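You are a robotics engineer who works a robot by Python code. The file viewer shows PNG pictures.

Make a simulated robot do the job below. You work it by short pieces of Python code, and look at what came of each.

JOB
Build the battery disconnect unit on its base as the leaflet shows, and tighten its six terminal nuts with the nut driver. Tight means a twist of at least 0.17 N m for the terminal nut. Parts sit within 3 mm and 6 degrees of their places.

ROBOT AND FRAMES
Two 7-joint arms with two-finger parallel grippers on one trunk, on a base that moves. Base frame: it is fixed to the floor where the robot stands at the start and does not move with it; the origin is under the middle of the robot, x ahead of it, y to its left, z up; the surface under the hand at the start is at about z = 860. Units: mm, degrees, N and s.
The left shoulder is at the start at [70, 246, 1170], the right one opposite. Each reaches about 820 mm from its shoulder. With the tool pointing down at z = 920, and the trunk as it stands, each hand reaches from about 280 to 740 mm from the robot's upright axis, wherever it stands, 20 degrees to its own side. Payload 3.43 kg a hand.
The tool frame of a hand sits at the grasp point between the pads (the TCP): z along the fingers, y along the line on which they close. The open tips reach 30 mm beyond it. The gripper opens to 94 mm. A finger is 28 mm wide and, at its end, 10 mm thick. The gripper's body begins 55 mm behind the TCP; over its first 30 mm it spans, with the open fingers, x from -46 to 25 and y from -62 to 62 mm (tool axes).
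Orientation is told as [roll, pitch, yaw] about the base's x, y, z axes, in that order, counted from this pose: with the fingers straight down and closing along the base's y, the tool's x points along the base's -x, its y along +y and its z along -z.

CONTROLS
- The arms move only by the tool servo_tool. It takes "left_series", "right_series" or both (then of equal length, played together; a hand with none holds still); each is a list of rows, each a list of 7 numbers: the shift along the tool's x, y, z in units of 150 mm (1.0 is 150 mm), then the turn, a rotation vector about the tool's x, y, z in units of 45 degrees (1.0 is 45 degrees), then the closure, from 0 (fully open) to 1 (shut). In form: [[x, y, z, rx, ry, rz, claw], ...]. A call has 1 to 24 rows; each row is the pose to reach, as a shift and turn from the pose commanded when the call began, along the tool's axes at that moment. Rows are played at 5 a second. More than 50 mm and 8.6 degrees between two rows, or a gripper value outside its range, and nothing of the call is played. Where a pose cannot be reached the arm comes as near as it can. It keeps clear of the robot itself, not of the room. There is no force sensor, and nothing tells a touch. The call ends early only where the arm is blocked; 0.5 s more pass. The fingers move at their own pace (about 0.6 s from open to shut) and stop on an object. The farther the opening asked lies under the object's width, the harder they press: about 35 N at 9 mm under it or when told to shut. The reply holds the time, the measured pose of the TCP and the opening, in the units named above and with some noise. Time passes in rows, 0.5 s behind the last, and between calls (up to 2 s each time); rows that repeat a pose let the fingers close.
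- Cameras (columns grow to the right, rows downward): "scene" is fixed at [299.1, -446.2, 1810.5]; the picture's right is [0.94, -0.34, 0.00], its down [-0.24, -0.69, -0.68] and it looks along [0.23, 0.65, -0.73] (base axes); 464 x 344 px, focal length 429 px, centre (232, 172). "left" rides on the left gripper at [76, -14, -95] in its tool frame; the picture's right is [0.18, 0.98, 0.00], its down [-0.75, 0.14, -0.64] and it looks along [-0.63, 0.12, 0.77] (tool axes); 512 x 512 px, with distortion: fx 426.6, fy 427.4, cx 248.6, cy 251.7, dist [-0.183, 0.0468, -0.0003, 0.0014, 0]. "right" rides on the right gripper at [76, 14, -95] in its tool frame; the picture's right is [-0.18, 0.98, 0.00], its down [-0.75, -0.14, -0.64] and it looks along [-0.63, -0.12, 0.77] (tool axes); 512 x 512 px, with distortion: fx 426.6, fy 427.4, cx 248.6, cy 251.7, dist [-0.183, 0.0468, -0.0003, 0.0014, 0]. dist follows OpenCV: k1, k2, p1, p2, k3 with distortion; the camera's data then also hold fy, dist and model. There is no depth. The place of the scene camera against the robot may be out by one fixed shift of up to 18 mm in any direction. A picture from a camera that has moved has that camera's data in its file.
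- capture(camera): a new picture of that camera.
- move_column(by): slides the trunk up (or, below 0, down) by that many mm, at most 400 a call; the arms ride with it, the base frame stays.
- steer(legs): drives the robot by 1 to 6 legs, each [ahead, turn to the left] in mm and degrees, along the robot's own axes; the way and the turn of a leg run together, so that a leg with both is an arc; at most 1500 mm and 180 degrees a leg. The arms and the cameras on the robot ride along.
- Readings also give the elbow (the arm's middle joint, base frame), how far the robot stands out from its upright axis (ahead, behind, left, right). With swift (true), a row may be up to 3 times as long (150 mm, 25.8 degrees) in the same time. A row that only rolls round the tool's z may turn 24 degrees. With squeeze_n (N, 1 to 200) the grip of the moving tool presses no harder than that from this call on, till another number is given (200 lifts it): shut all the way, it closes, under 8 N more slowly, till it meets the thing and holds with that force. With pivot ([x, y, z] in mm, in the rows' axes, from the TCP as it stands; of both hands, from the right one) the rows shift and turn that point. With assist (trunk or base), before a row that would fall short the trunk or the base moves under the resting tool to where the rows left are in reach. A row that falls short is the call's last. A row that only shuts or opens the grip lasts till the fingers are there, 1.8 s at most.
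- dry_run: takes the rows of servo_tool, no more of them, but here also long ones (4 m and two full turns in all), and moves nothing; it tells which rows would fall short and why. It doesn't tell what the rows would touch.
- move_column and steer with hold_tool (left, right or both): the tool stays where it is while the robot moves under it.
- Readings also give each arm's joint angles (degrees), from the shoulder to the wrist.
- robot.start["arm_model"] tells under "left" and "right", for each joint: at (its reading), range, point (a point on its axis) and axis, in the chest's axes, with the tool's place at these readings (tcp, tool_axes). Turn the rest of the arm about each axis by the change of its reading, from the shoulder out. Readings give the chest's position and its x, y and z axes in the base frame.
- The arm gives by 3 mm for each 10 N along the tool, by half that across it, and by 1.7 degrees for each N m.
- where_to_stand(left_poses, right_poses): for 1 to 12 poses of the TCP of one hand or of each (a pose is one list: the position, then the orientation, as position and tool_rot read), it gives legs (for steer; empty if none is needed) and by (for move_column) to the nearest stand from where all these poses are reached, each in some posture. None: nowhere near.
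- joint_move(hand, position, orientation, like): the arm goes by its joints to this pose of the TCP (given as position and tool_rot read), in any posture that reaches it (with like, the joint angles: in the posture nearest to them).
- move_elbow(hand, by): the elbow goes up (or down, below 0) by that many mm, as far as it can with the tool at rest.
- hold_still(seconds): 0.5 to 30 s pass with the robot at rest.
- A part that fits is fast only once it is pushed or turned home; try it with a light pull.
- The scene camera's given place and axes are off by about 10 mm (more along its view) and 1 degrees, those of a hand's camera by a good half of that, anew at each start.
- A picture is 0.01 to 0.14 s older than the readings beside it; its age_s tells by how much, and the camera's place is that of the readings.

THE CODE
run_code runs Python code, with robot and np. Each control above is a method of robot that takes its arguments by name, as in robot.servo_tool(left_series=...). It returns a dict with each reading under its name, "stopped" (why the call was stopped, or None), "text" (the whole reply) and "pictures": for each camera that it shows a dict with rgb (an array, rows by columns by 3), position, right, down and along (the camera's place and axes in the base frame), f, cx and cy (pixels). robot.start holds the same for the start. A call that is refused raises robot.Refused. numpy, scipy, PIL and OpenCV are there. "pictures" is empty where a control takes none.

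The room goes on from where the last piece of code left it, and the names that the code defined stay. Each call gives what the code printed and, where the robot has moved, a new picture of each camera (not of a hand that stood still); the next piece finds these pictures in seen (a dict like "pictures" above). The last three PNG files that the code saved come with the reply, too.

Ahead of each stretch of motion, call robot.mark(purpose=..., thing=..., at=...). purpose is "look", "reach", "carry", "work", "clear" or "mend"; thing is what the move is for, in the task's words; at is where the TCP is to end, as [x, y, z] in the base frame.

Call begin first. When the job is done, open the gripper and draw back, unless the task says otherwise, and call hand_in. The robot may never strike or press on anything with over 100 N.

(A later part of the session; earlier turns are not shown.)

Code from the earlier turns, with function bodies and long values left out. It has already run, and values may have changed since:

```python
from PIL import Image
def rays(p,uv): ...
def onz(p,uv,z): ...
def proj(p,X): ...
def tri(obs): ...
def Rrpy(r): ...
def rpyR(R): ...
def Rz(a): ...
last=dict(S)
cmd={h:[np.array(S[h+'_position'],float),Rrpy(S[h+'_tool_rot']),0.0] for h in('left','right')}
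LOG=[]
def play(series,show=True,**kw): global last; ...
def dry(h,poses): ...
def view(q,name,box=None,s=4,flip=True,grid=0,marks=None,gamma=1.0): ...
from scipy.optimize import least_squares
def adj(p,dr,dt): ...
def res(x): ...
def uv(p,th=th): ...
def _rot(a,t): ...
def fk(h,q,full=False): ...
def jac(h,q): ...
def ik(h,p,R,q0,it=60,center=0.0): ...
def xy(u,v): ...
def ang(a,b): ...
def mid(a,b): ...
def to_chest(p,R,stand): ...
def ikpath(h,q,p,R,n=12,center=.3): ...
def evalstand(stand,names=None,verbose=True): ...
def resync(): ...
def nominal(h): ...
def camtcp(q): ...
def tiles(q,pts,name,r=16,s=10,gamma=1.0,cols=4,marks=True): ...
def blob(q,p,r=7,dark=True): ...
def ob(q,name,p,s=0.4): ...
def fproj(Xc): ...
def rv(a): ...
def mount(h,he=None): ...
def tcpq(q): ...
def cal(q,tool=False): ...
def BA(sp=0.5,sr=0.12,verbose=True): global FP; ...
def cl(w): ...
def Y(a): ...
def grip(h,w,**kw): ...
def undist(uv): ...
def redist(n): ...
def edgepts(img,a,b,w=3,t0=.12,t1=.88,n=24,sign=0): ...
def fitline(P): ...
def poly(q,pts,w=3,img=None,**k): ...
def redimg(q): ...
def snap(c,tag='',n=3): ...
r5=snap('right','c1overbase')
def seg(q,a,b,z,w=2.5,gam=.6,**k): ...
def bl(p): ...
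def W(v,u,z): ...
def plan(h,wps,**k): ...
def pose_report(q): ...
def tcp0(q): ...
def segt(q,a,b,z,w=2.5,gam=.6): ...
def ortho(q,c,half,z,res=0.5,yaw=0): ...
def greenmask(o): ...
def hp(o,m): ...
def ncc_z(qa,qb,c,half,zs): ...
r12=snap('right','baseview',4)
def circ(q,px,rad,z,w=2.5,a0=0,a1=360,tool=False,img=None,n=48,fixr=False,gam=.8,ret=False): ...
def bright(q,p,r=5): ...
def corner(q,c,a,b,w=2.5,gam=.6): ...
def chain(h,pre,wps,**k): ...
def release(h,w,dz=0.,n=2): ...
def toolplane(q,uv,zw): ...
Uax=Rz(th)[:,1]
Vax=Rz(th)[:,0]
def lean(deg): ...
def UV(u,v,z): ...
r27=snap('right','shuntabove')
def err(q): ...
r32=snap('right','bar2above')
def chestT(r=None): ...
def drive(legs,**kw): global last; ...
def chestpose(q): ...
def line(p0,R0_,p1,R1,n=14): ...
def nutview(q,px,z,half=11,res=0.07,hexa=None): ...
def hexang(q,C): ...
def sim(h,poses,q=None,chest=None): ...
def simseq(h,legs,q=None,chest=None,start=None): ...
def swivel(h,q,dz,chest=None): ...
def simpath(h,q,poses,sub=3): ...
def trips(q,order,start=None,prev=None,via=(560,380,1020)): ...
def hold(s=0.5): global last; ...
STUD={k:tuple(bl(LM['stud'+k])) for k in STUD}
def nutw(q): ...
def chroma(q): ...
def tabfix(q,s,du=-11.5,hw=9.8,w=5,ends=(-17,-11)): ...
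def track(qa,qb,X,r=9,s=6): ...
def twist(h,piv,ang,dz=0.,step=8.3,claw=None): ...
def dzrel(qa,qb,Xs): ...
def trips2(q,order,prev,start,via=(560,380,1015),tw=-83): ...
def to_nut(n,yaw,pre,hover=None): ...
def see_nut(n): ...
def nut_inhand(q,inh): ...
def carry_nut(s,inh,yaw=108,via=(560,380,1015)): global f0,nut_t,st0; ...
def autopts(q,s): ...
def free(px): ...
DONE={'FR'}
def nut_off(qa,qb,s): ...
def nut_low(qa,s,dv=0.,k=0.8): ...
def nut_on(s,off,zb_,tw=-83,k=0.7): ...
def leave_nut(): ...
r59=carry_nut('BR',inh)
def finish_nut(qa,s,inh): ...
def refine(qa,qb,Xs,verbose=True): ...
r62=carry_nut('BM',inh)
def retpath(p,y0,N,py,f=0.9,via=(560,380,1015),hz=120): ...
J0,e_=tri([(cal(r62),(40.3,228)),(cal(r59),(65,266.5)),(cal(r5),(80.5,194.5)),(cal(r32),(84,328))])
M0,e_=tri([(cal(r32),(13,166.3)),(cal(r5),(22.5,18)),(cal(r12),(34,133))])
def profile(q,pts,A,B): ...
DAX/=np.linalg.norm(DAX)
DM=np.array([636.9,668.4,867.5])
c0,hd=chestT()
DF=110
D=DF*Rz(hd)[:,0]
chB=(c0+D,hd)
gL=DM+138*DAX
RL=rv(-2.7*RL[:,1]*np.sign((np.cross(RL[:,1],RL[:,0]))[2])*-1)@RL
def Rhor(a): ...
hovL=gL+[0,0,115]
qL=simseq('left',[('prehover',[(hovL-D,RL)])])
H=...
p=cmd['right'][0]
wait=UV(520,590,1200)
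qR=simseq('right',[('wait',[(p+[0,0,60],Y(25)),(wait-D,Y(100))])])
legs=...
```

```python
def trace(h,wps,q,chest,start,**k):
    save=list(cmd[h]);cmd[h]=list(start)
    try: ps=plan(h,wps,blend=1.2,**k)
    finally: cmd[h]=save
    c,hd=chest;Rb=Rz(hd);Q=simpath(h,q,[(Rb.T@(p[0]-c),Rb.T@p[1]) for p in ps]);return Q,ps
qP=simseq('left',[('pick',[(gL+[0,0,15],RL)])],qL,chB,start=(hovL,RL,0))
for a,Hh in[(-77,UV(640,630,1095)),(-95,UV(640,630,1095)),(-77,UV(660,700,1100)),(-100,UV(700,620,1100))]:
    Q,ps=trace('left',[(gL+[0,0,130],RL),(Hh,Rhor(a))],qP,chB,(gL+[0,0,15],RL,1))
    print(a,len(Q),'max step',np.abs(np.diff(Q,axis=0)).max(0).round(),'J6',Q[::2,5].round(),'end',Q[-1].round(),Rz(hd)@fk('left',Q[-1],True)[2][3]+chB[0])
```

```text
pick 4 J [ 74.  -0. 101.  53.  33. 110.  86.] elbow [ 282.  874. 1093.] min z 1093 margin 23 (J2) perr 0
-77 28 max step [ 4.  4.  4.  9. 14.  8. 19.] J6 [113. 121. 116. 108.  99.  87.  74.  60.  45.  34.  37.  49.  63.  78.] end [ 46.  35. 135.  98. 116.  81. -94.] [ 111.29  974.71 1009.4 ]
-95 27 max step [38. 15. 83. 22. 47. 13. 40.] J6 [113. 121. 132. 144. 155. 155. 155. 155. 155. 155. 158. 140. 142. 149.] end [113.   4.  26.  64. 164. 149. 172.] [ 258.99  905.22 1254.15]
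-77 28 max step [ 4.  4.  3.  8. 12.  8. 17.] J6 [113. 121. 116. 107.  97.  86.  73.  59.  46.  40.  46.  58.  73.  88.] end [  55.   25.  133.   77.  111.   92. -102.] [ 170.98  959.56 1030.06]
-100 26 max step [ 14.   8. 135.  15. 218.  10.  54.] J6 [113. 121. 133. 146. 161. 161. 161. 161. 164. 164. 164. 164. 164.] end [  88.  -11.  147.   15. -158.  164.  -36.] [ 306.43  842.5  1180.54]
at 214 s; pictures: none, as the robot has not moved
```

```python
DONE.add('BL')
wait=UV(500,600,1190);pre=leave_nut();p=pre[-1][0]
ps=chain('right',pre,[(p+[0,0,60],Y(25),cl(22),30),(wait-D,Y(13),cl(52))],blend=1.2);d=dry('right',ps);print(len(ps),d,sim('right',ps)[1]);assert 'every row' in d
play({'right':ps});r71=snap('right','wait0',4)
robot.mark(purpose='reach',thing='nut driver',at=(gL+[0,0,15]).tolist())
drive([[DF,0]]);r72=snap('right','wait1',4);a6=snap('left','standC',4)
cmd['left'][0]=cmd['left'][0]+0.7*err(a6)
hovL=gL+[0,0,110]+8*DAX
ps=plan('left',[(hovL+[0,0,45]+60*Uax-70*Vax,Rrpy((0,0,-73)),cl(65)),(hovL,RL,cl(55),35)],blend=1.2);d=dry('left',ps);print(len(ps),d,sim('left',ps)[1]);assert 'every row' in d
play({'left':ps});a7=snap('left','drvhover',4);pose_report(a7)
view(a7,'a.png',(0,0,512,380),s=2.5,grid=20,flip=False,gamma=.7,marks=proj(cal(a7),[DM+s_*DAX for s_ in(0,123,148,215)]))
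view(r72,'b.png',(0,0,512,380),s=2.5,grid=20,flip=False,gamma=.7)
```

```text
13 every row is in reach J [ 152.   36.   62.  114.   -9. -104.  117.] elbow [ 409.  221. 1380.] min z 1225 margin 17 (J2) perr 0
t=217.6 right pos [ 389.3  557.4 1186.5] rot [0.2, 0.2, 13.2] w 52.2 err [ 2.28  1.38 -3.5 ] [0.15 0.24 0.2 ] J [150.4, 36.9, 62.8, 114.1, -10.0, -103.9, 117.1]
None t 219.2 robot [114.8, 503.3, 34.2] chest [114.4, 501.8, 1168.9] 33.99 [('left', array([ 212.3, 1073.9, 1128.6]), array([ 3.28,  3.66, -2.7 ])), ('right', array([ 480.1,  620. , 1188. ]), array([-0.33,  1.4 , -2.  ]))]
14 every row is in reach J [ 84.   2. 101.  58.  36. 120.  82.] elbow [ 285.  892. 1145.] min z 1145 margin 18 (J6) perr 0
t=222.8 left pos [602.9 811.2 984.6] rot [-0.2, 2.3, -77.3] w 54.8 err [-1.69  0.59  0.25] [-0.43  0.11 -0.09] J [84.2, 2.3, 100.5, 57.5, 37.1, 119.6, 82.2]
cmd [825.49 584.11] 984.35 read [824.07 585.19] 984.6 cam [825.02 585.34] 984.52 fk [824.69 585.9 ] 984.11 rpy [ -0.13   2.44 -77.04]
at 223 s; pictures: scene, right, left, a.png, b.png
```

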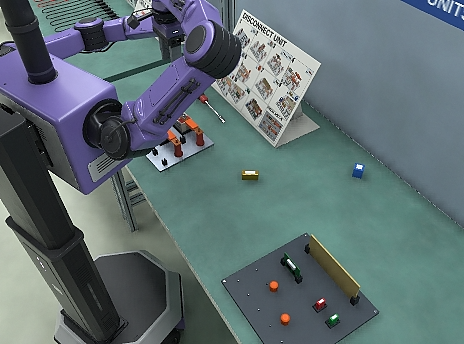

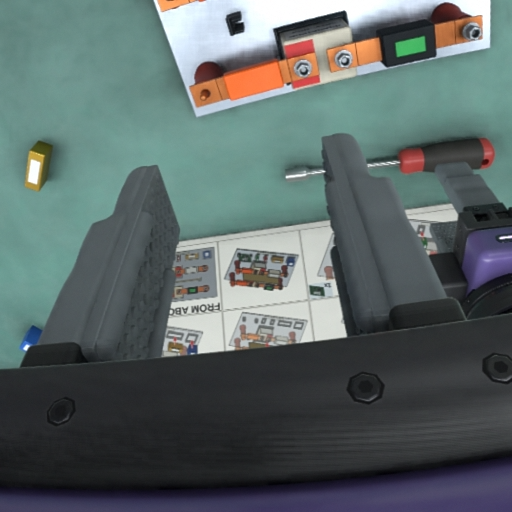

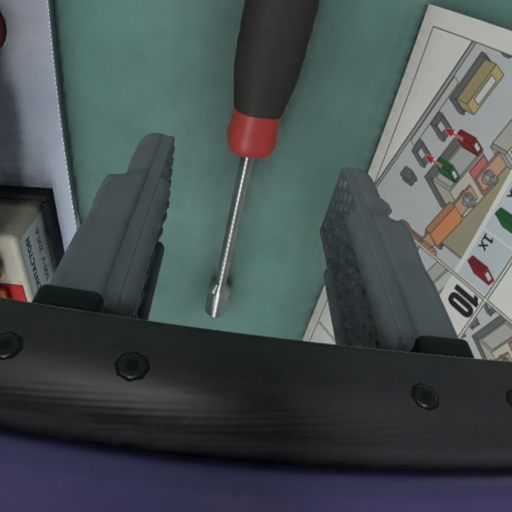

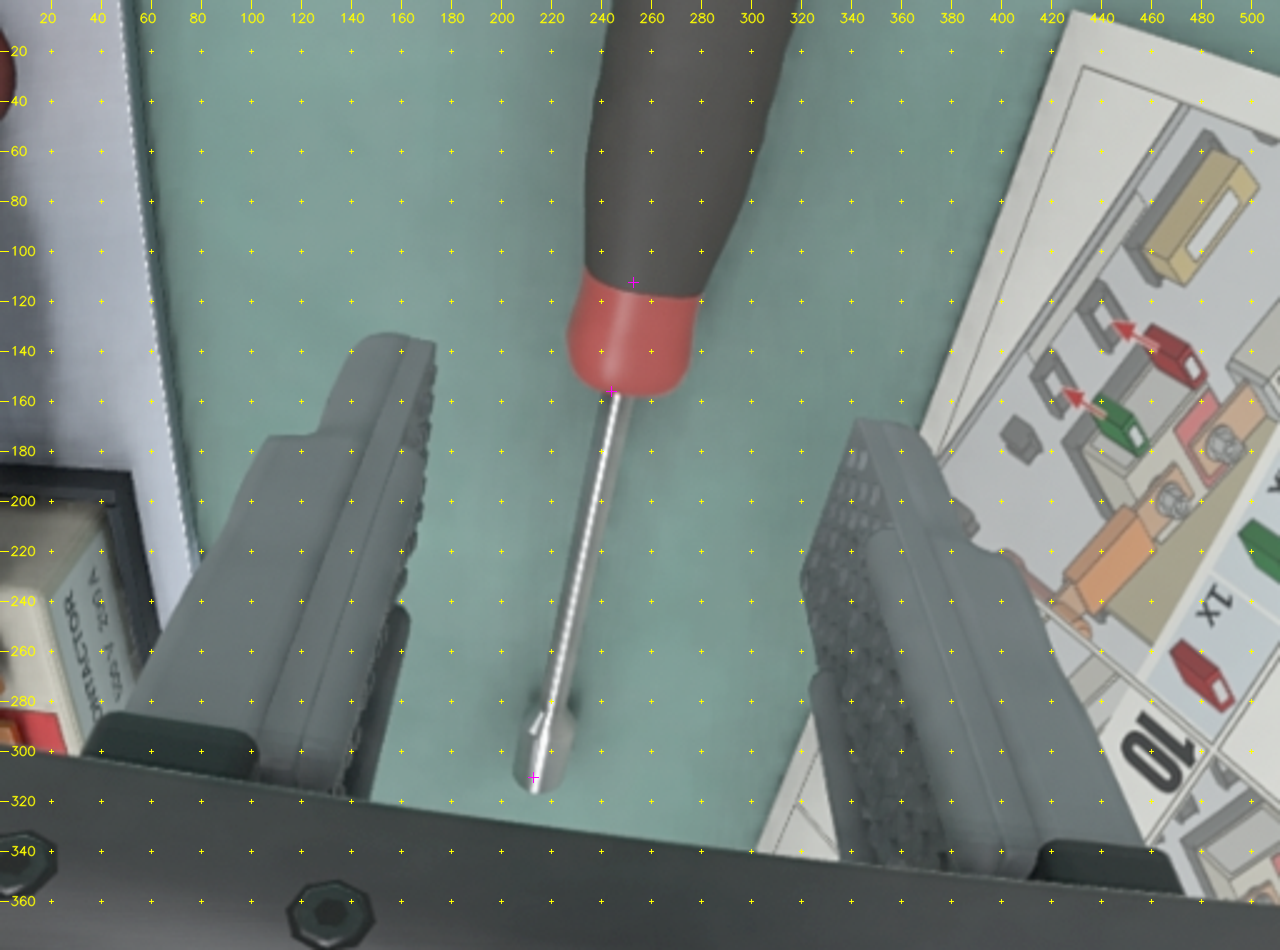

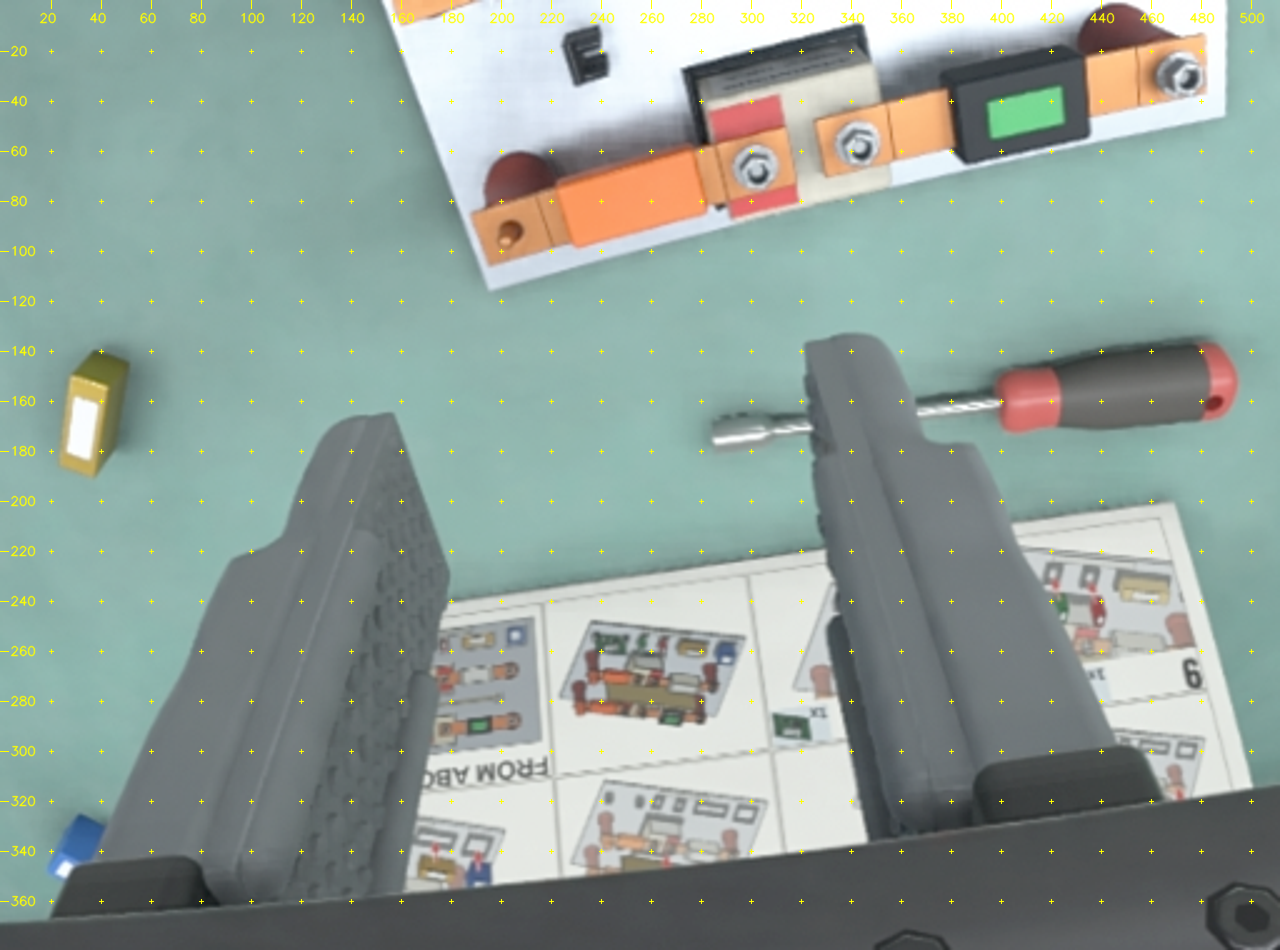

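```python
import inspect
print([ (k if not isinstance(k,dict) else k.get('tag')) for k in LOG][-30:] if isinstance(LOG,list) else list(LOG)[-30:])
print(type(a7),a7.keys())
mk=proj(cal(a7),np.array([DM+s*DAX for s in (0,22,123,138,148,181,215,232)]))
view(a7,'a.png',s=2,flip=False,grid=50,marks=mk)
sc=robot.capture(camera='scene')['pictures']['scene'];view(sc,'b.png',s=2.5,flip=False)
print(err(a7),tcpq(a7))
```

```text
['nutFRlow', 'nutFRon', 'nutFRtwist', 'nutFRpress', 'nutFRpull', 'n6open', 'nutFMhover', 'nutFMlow', 'nutFMon', 'n2open', 'nutBRhover', 'nutBRlow', 'nutBRon', 'n1open', 'nutBMhover', 'nutBMlow', 'nutBMon', 'n4open', 'n4open', 'nutFLhover', 'nutFLlow', 'nutFLon', 'n5open', 'nutBLhover', 'nutBLlow', 'nutBLon', 'wait0', 'wait1', 'standC', 'drvhover']
<class 'dict'> dict_keys(['position', 'right', 'down', 'along', 'f', 'cx', 'cy', 'fy', 'dist', 'model', 'age_s', 'rgb', 'cam', 'tag', 'tcp', 'R', 'w', 'cmd', 'id', 'J', 'chest', 'chestR'])
[-1.28  1.02  0.06] (array([603.31, 811.63, 984.41]), array([[-0.22,  0.97, -0.01],
       [ 0.97,  0.22,  0.04],
       [ 0.04, -0.  , -1.  ]]))
at 223 s; pictures: a.png, b.png
```

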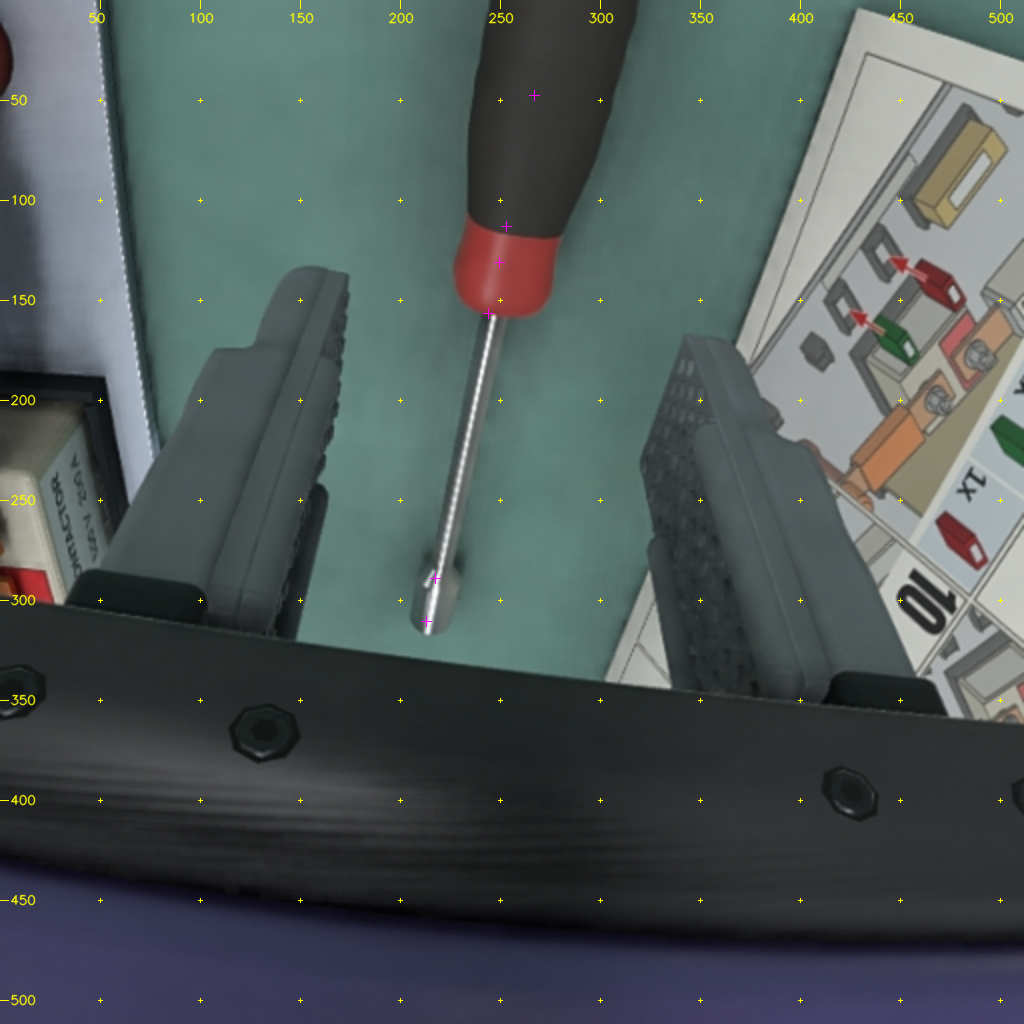

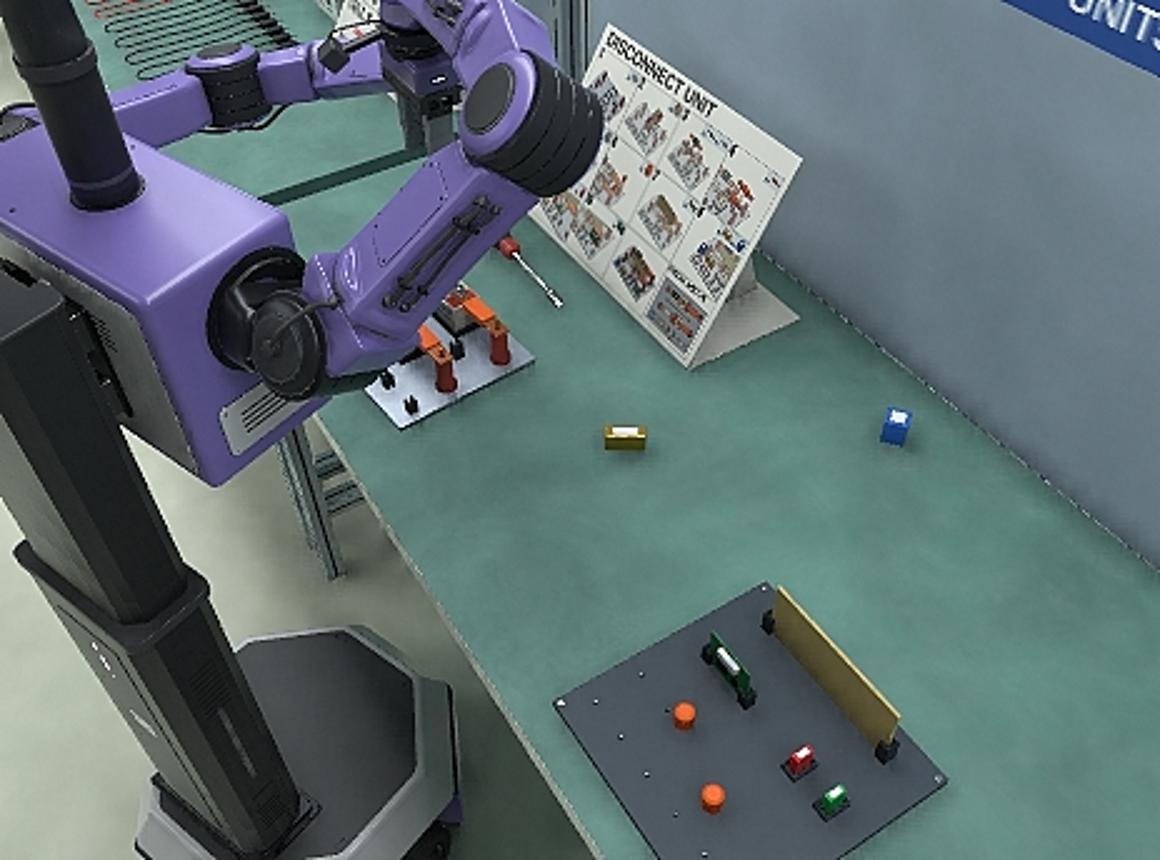

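```python
zt=-RL[:,2]
gL2=DM+134.5*DAX+2.1*Vax
tg=gL2+20.5*zt
print(tg,uv(tg),uv(cmd['left'][0]))
robot.mark(purpose='reach',thing='nut driver',at=[float(x) for x in tg])
ps=plan('left',[(tg+25*zt,RL,cl(50),35),(tg,RL,cl(48),14)])
print(len(ps),dry('left',ps))
play({'left':ps})
a8=snap('left','drvlow');print(err(a8),tcpq(a8)[0])
mk=proj(cal(a8),np.array([DM+1.2*Vax+s*DAX for s in (0,22,123,138,148,181,215,232)]))
view(a8,'a.png',s=2,flip=False,grid=50,marks=mk);
```

```text
[609.4  798.92 894.29] [648.95 767.15] [661.4  764.97]
5 every row is in reach
t=224.5 left pos [608.6 799.3 893.1] rot [-0.1, 2.7, -77.3] w 47.9 err [-0.8   0.38 -1.19] [-0.02  0.1  -0.1 ] J [75.1, -1.5, 99.4, 52.2, 34.8, 109.4, 86.4]
[-0.89  0.53 -0.43] [608.5  799.46 893.86]
at 225 s; pictures: scene, left, a.png
```

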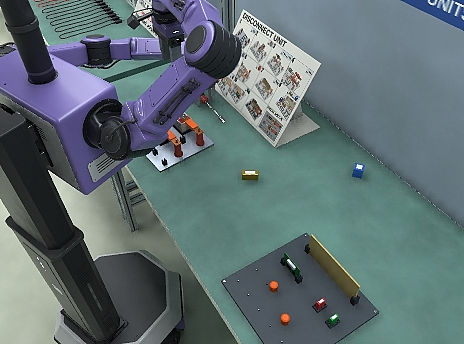

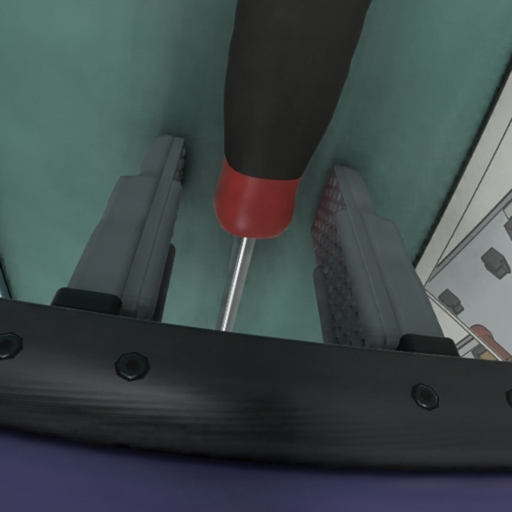

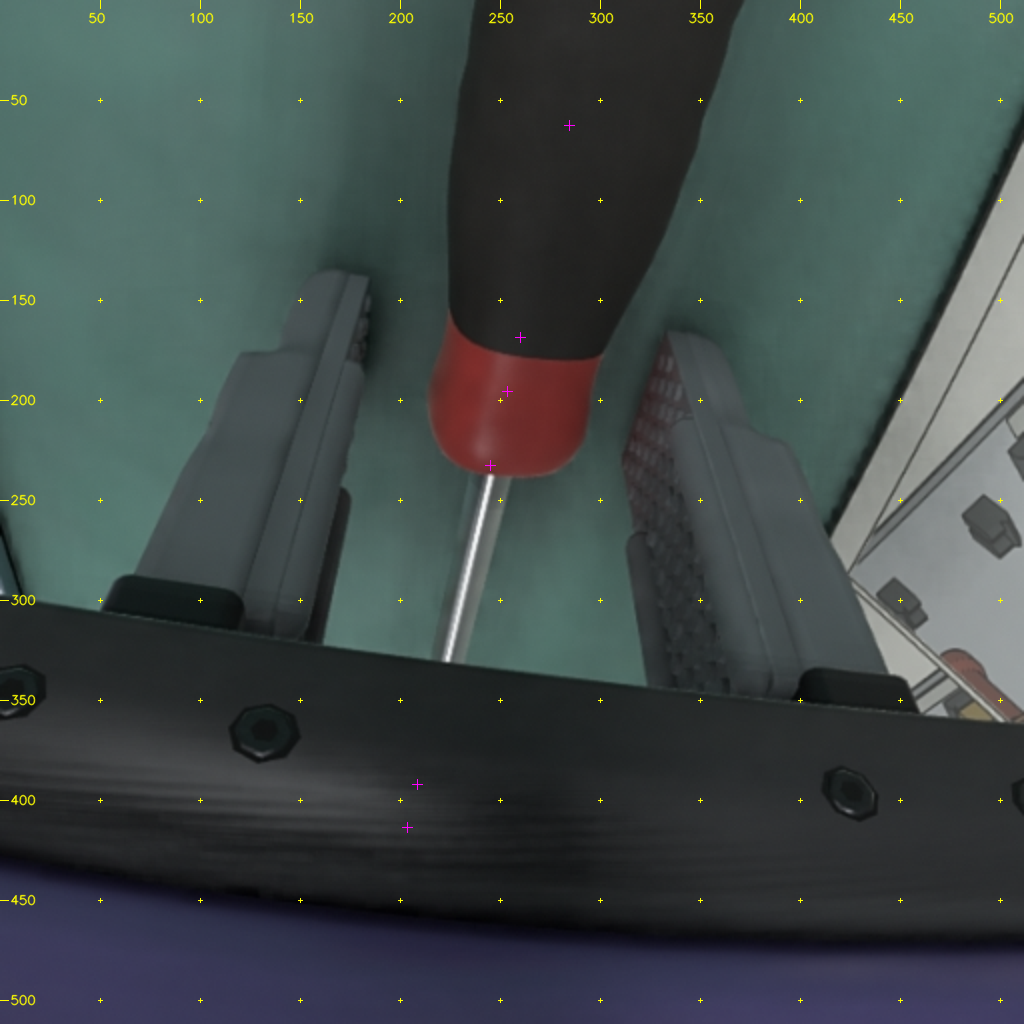

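```python
grip('left',0)
a9=snap('left','drvgrip')
PICK=[cmd['left'][0].copy(),cmd['left'][1].copy()]
HH=UV(655,660,1098);RH=Rhor(-77)
p0=cmd['left'][0]
ps=plan('left',[(p0+[0,0,40],RL,None,25),(p0+[0,0,130],RL,None),(HH,RH,None)],blend=1.2)
print(len(ps),sim('left',ps)[1]);print(dry('left',ps))
# socket path
off=RL.T@(DM-p0)
for P_,R_,_ in ps: 
    m=P_+R_@off;print(uv(P_).round(),P_[2].round(),'mouth',uv(m).round(),m[2].round(), 'bl',bl(m).round())
print(cmd['right'][0],uv(cmd['right'][0]))
```

```text
t=225.1 left pos [608.6 799.5 893.1] rot [-0.1, 2.7, -77.3] w 26.3 err [-0.8   0.58 -1.19] [-0.02  0.1  -0.1 ] J [75.1, -1.5, 99.4, 52.1, 34.8, 109.4, 86.3]
29 J [ 50.  31. 134.  89. 114.  86. -98.] elbow [ 134.  972. 1021.] min z 1012 margin 11 (J3) perr 0
every row is in reach
[649. 767.] 907.0 mouth [516. 766.] 880.0 bl [812. 439.]
[649. 767.] 936.0 mouth [516. 766.] 909.0 bl [812. 439.]
[649. 767.] 972.0 mouth [516. 766.] 945.0 bl [812. 439.]
[649. 766.] 1004.0 mouth [516. 765.] 978.0 bl [811. 439.]
[649. 764.] 1024.0 mouth [516. 755.] 996.0 bl [802. 440.]
[649. 760.] 1030.0 mouth [518. 741.] 1001.0 bl [788. 443.]
[650. 755.] 1033.0 mouth [520. 727.] 1002.0 bl [774. 447.]
[650. 751.] 1036.0 mouth [523. 713.] 1002.0 bl [761. 452.]
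[650. 746.] 1039.0 mouth [528. 701.] 1001.0 bl [748. 457.]
[650. 742.] 1042.0 mouth [533. 688.] 1000.0 bl [737. 463.]
[651. 737.] 1045.0 mouth [538. 677.] 998.0 bl [726. 470.]
[651. 733.] 1048.0 mouth [544. 667.] 995.0 bl [717. 477.]
[651. 729.] 1051.0 mouth [551. 658.] 992.0 bl [708. 485.]
[651. 724.] 1054.0 mouth [558. 650.] 988.0 bl [701. 493.]
[652. 720.] 1057.0 mouth [566. 643.] 984.0 bl [695. 501.]
[652. 715.] 1060.0 mouth [573. 638.] 981.0 bl [690. 509.]
[652. 711.] 1063.0 mouth [581. 634.] 977.0 bl [687. 516.]
[652. 706.] 1066.0 mouth [588. 631.] 973.0 bl [685. 524.]
[653. 702.] 1069.0 mouth [595. 630.] 969.0 bl [684. 532.]
[653. 698.] 1072.0 mouth [602. 629.] 966.0 bl [685. 538.]
[653. 693.] 1075.0 mouth [609. 630.] 963.0 bl [686. 545.]
[653. 689.] 1078.0 mouth [615. 632.] 961.0 bl [689. 551.]
[654. 684.] 1081.0 mouth [620. 635.] 959.0 bl [692. 556.]
[654. 680.] 1084.0 mouth [625. 639.] 958.0 bl [697. 560.]
[654. 675.] 1087.0 mouth [628. 643.] 958.0 bl [701. 563.]
[654. 671.] 1090.0 mouth [631. 648.] 958.0 bl [707. 565.]
[655. 667.] 1093.0 mouth [633. 654.] 960.0 bl [712. 567.]
[655. 662.] 1096.0 mouth [634. 659.] 962.0 bl [718. 567.]
[655. 660.] 1098.0 mouth [635. 662.] 964.0 bl [721. 567.]
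[ 480.43  618.6  1190.  ] [500.63 602.37]
at 225 s; pictures: scene, left
```

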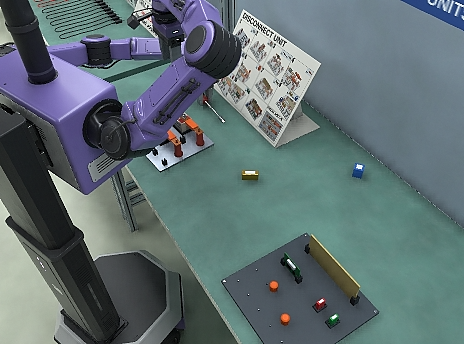

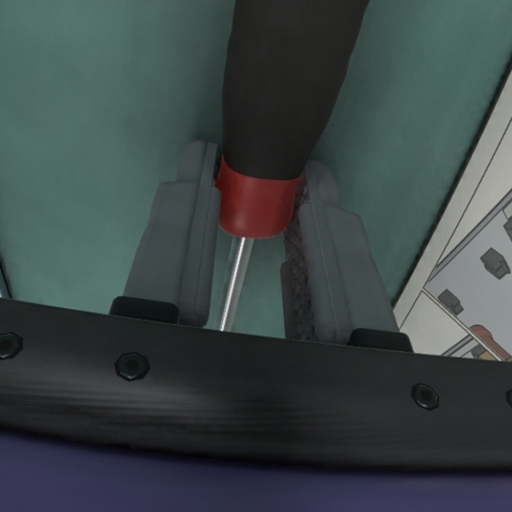

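```python
robot.mark(purpose='carry',thing='nut driver',at=[float(x) for x in HH])
PATHUP=ps
play({'left':ps})
a10=snap('left','drvup');b0=snap('right','drvup');print(err(a10),tcpq(a10)[0],rpyR(tcpq(b0)[1]))
view(a10,'a.png',s=2,flip=False,grid=50);view(b0,'b.png',s=2,flip=False,grid=50);
```

```text
t=232.1 left pos [ 501.7  781.8 1099.1] rot [155.1, 89.7, -101.9] w 26.3 err [-1.76  0.04  1.1 ] [-0.29  0.06 -0.  ] J [55.2, 35.2, 125.9, 89.3, 123.4, 82.2, -100.7]
[-1.01 -0.43  0.93] [ 502.45  781.33 1098.93] [ 0.26  0.2  13.08]
at 232 s; pictures: scene, left, a.png, b.png
```

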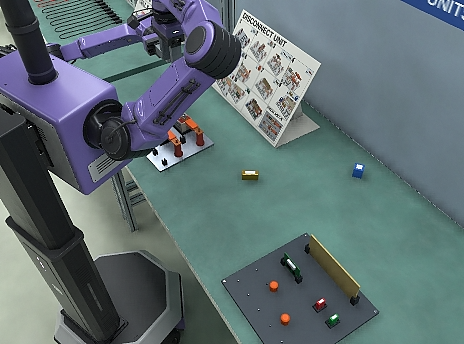

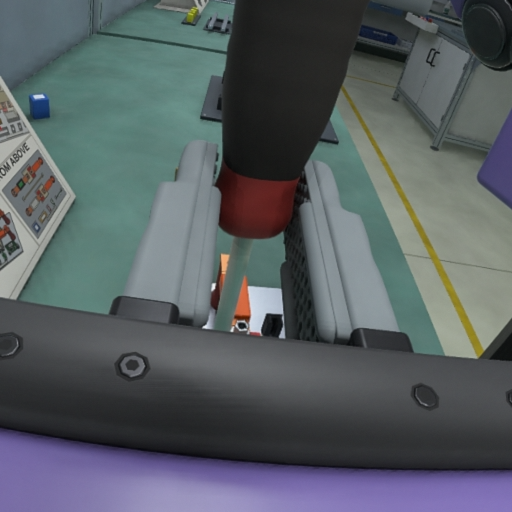

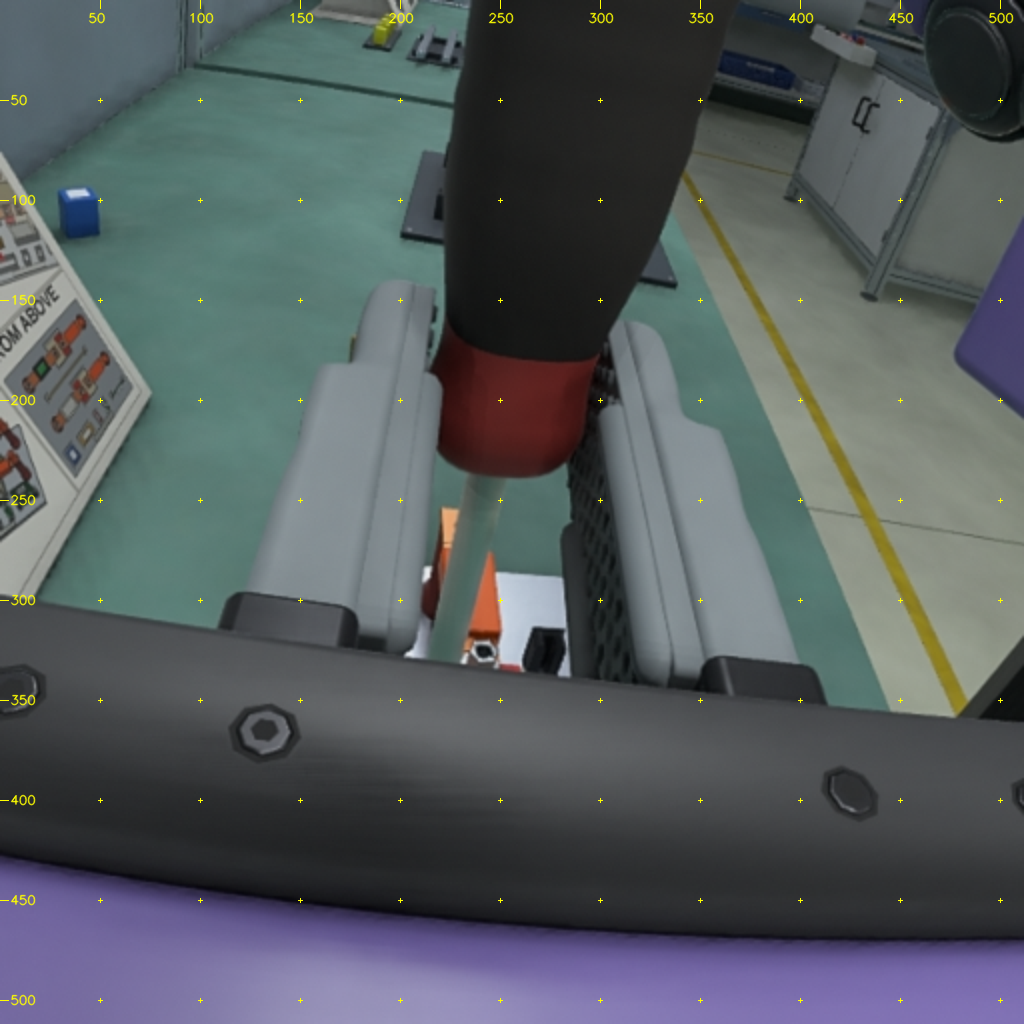

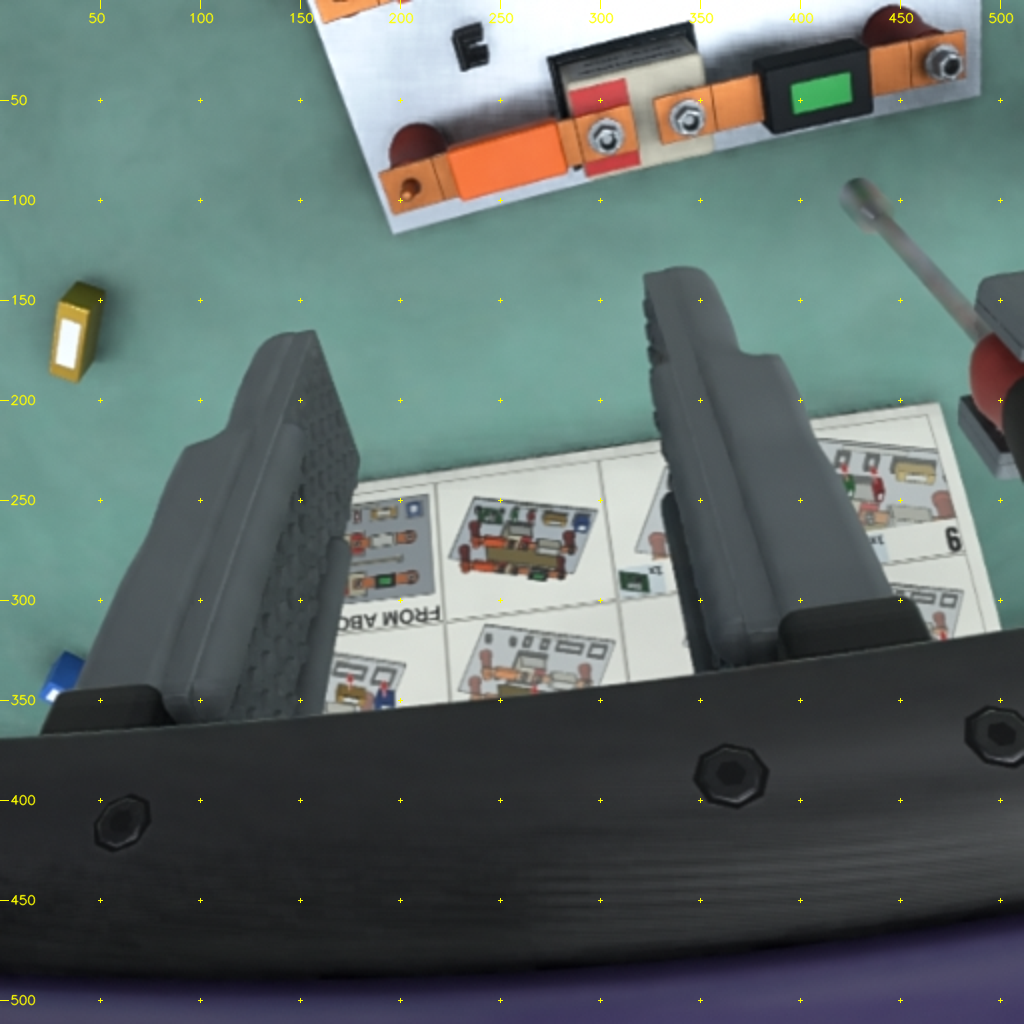

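```python
tL,RLm=tcpq(a10)
t9,R9=tcpq(a9)
offs=lambda s:R9.T@(DM+1.2*Vax+s*DAX-t9)
print(offs(0),offs(135),offs(232))
mk=proj(cal(b0),np.array([tL+RLm@offs(s) for s in (0,22,60,100,123,138,148)]))
view(b0,'a.png',box=(400,70,512,250),s=6,flip=False,grid=10,marks=mk)
mk=proj(cal(a10),np.array([tL+RLm@offs(s) for s in (60,100,123,138,148,181,200)]))
view(a10,'b.png',box=(180,0,400,350),s=3,flip=False,grid=20,marks=mk,gamma=.7);
```

```text
[-135.51   -0.24   19.79] [-0.51 -0.14 19.99] [96.49 -0.07 20.14]
at 232 s; pictures: a.png, b.png
```

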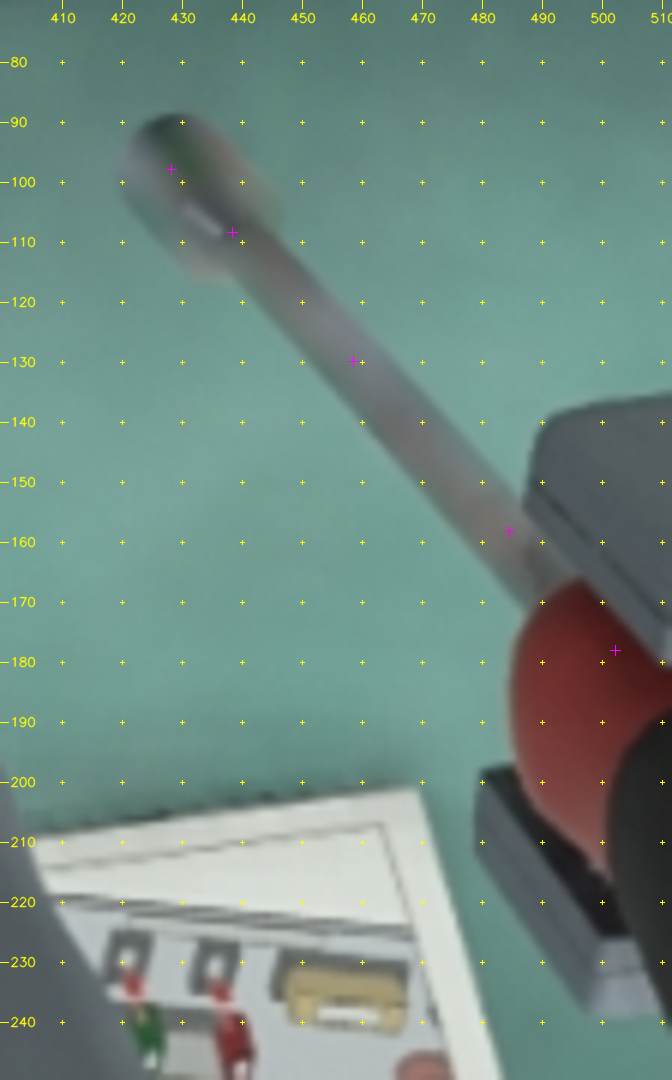

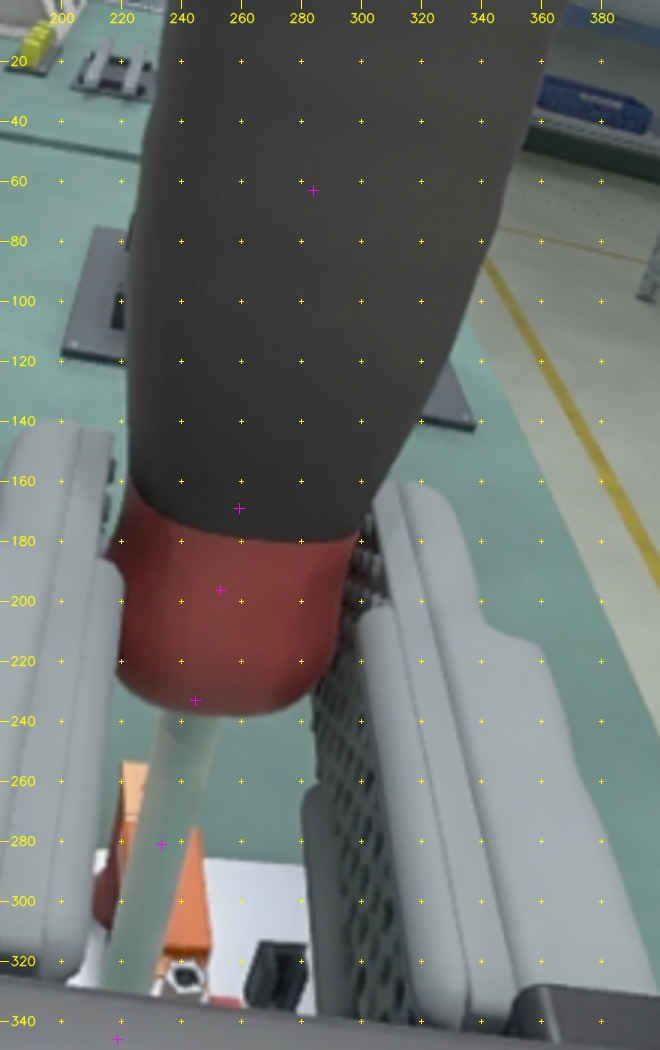

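```python
def gimg(q,g=.7): return 255*(q['rgb'].astype(float)/255)**g
def raydist(o,d,A,a):
    n=np.cross(d,a);n/=np.linalg.norm(n,axis=-1,keepdims=True);return ((o-A)*n).sum(-1)
E=[(b0,edgepts(gimg(b0),(446,107),(486,151),w=3,t0=.05,t1=.95),1),(b0,edgepts(gimg(b0),(440,117),(486,170),w=3,t0=.05,t1=.95),-1),
   (a10,edgepts(gimg(a10),(233,240),(214,326),w=3,t0=.05,t1=.95),1),(a10,edgepts(gimg(a10),(253,241),(230,326),w=3,t0=.05,t1=.95),-1)]
A0=tL+RLm@offs(135)
def f(x):
    A=A0+[x[0],x[1],0];a=np.array([x[2]/100,x[3]/100,1]);a/=np.linalg.norm(a);o=[]
    for k,(q,P,sg) in enumerate(E):
        c_=cal(q);o.append(np.abs(raydist(c_['position'],rays(c_,P),A,a))-x[4+k//2])
    return np.r_[np.concatenate(o)/.15,x[2:4]/1.0]
o=least_squares(f,[0,0,0,0,3.5,3.5],loss='soft_l1');print(o.x,np.median(np.abs(o.fun)),A0,uv(A0),RLm[:,0])
print('in left tool frame',RLm.T@(A0+[o.x[0],o.x[1],0]-tL), RLm.T@np.array([o.x[2]/100,o.x[3]/100,1]))
RR=Y(13)
GT=A0+[0,0,65]
ps=plan('right',[(cmd['right'][0]+[0,0,55]+40*Uax,RR,cl(60)),(GT+[0,0,82],RR,cl(60))],blend=1.)
print(len(ps),sim('right',ps)[1],dry('right',ps))
ps2=chain('right',ps,[(GT,RR,cl(60),20)]);print(sim('right',ps2)[1],dry('right',ps2))
```

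```text
[ 0.01 -1.04 -0.87 -1.89  3.41  3.56] 0.37201357819631153 [ 507.09  761.88 1098.5 ] [634.81 659.26] [0. 0. 1.]
in left tool frame [-0.52  0.08 21.01] [1.   0.02 0.02]
6 J [ 141.    8.   65.   72.    0. -116.  114.] elbow [ 477.  431. 1387.] min z 1386 margin 19 (J1) perr 0 every row is in reach
J [ 136.   12.   63.   84.  -12. -101.  111.] elbow [ 502.  426. 1367.] min z 1367 margin 19 (J1) perr 0 every row is in reach
at 232 s; pictures: scene
```

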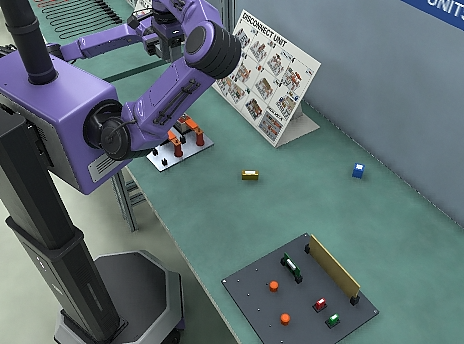

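```python
robot.mark(purpose='reach',thing='nut driver',at=[float(x) for x in GT])
play({'right':ps})
b1=snap('right','drvabove');a11=snap('left','drvabove');print(err(b1),tcpq(b1)[0],rpyR(tcpq(b1)[1]),tcpq(a11)[0])
tL,RLm=tcpq(a11)
mk=proj(cal(b1),np.array([tL+RLm@offs(s) for s in (0,22,60,100,123,138,148,181,215,232)]))
view(b1,'a.png',s=2,flip=False,grid=50,marks=mk,gamma=.7);view(a11,'b.png',s=2,flip=False,grid=50);
```

```text
t=233.8 right pos [ 505.7  761.  1244.2] rot [0.2, 0.2, 13.2] w 60.6 err [-1.39 -0.88 -1.3 ] [0.15 0.24 0.2 ] J [140.8, 8.4, 64.7, 72.4, 0.0, -115.1, 113.2]
[-1.04  0.78 -1.25] [ 506.05  762.66 1244.25] [ 0.3   0.2  13.12] [ 502.54  781.63 1098.9 ]
at 234 s; pictures: scene, right, left, a.png, b.png
```

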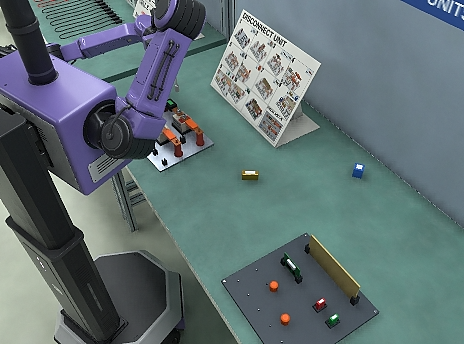

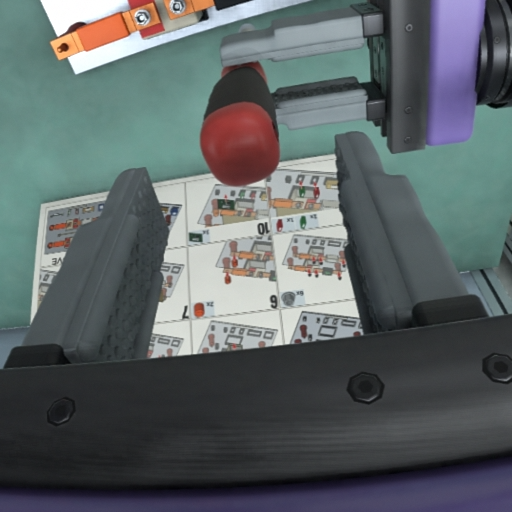

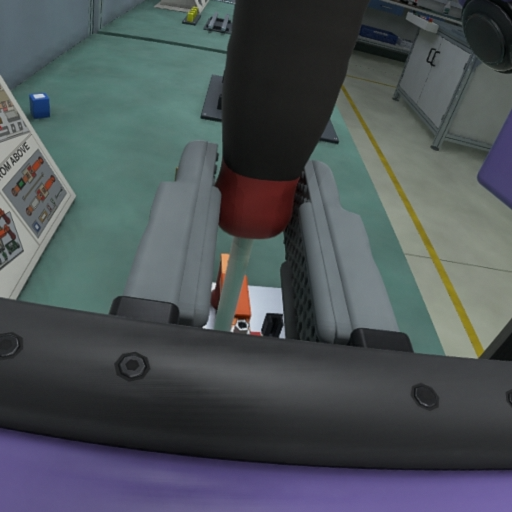

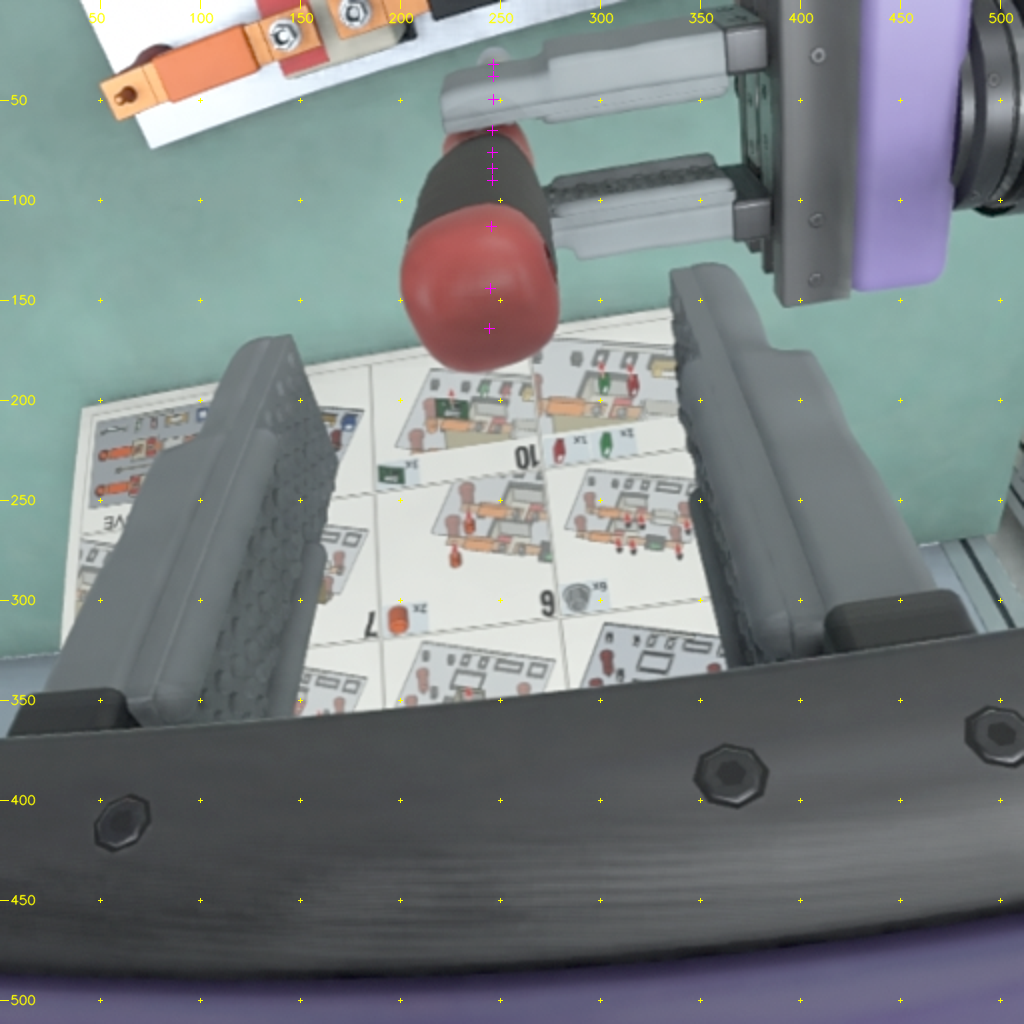

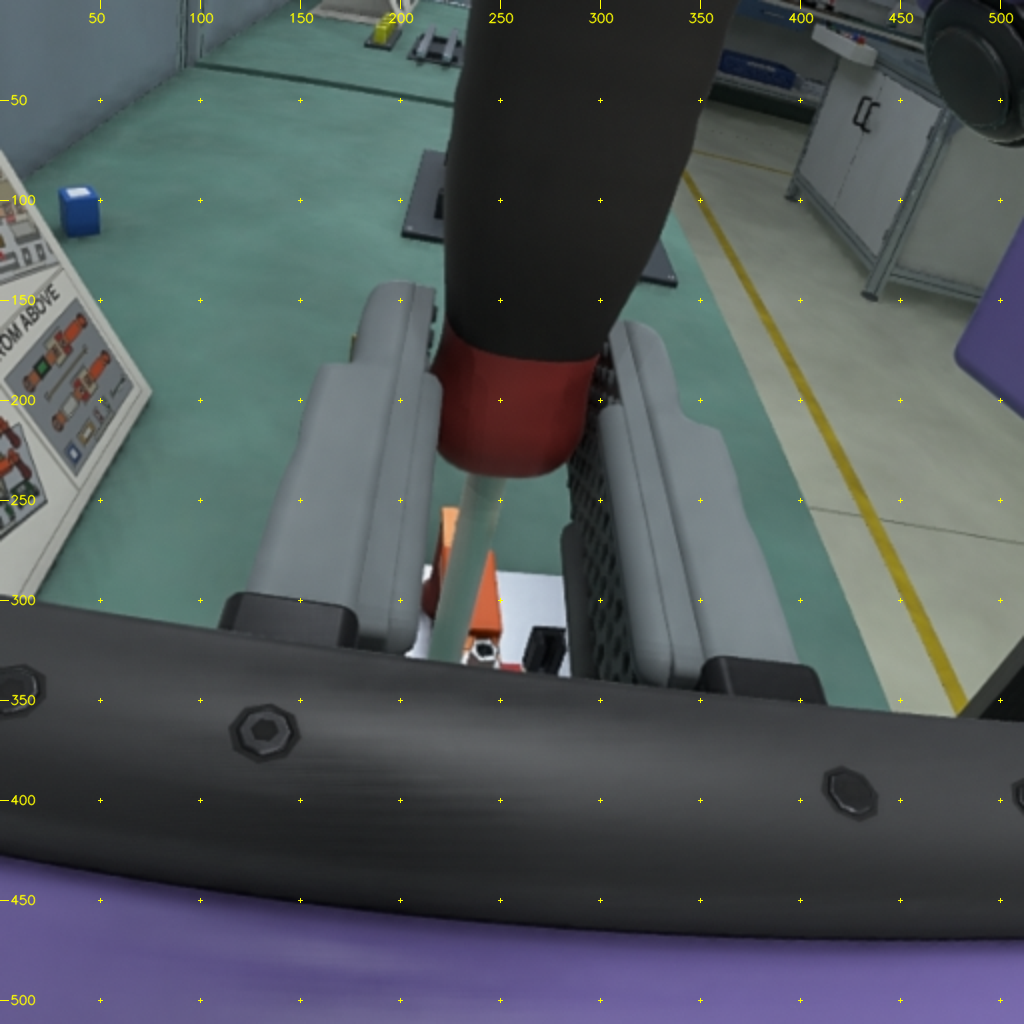

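```python
pts=[tL+RLm@np.array([x,sg*y,z]) for sg in(1,-1) for (y,z) in((13.2,30),(23.2,30),(13.2,-55)) for x in(14,-14)]
mk=proj(cal(b1),np.array(pts))
def sq(C,z,a,b,n=3.2,ang=12.436,N=24):
    t=np.linspace(0,2*np.pi,N,endpoint=False);x=a*np.sign(np.cos(t))*np.abs(np.cos(t))**(2/n);y=b*np.sign(np.sin(t))*np.abs(np.sin(t))**(2/n)
    return np.c_[x,y,0*x]@Rz(ang).T+np.r_[C[:2],z]
A1=tL+RLm@offs(135)
mk2=proj(cal(b1),sq(A1-2*Uax,A1[2]+82,15,15))
view(b1,'a.png',box=(190,0,400,200),s=5,flip=False,grid=20,marks=np.r_[mk,mk2],gamma=.7);
```

```text
at 234 s; pictures: a.png
```

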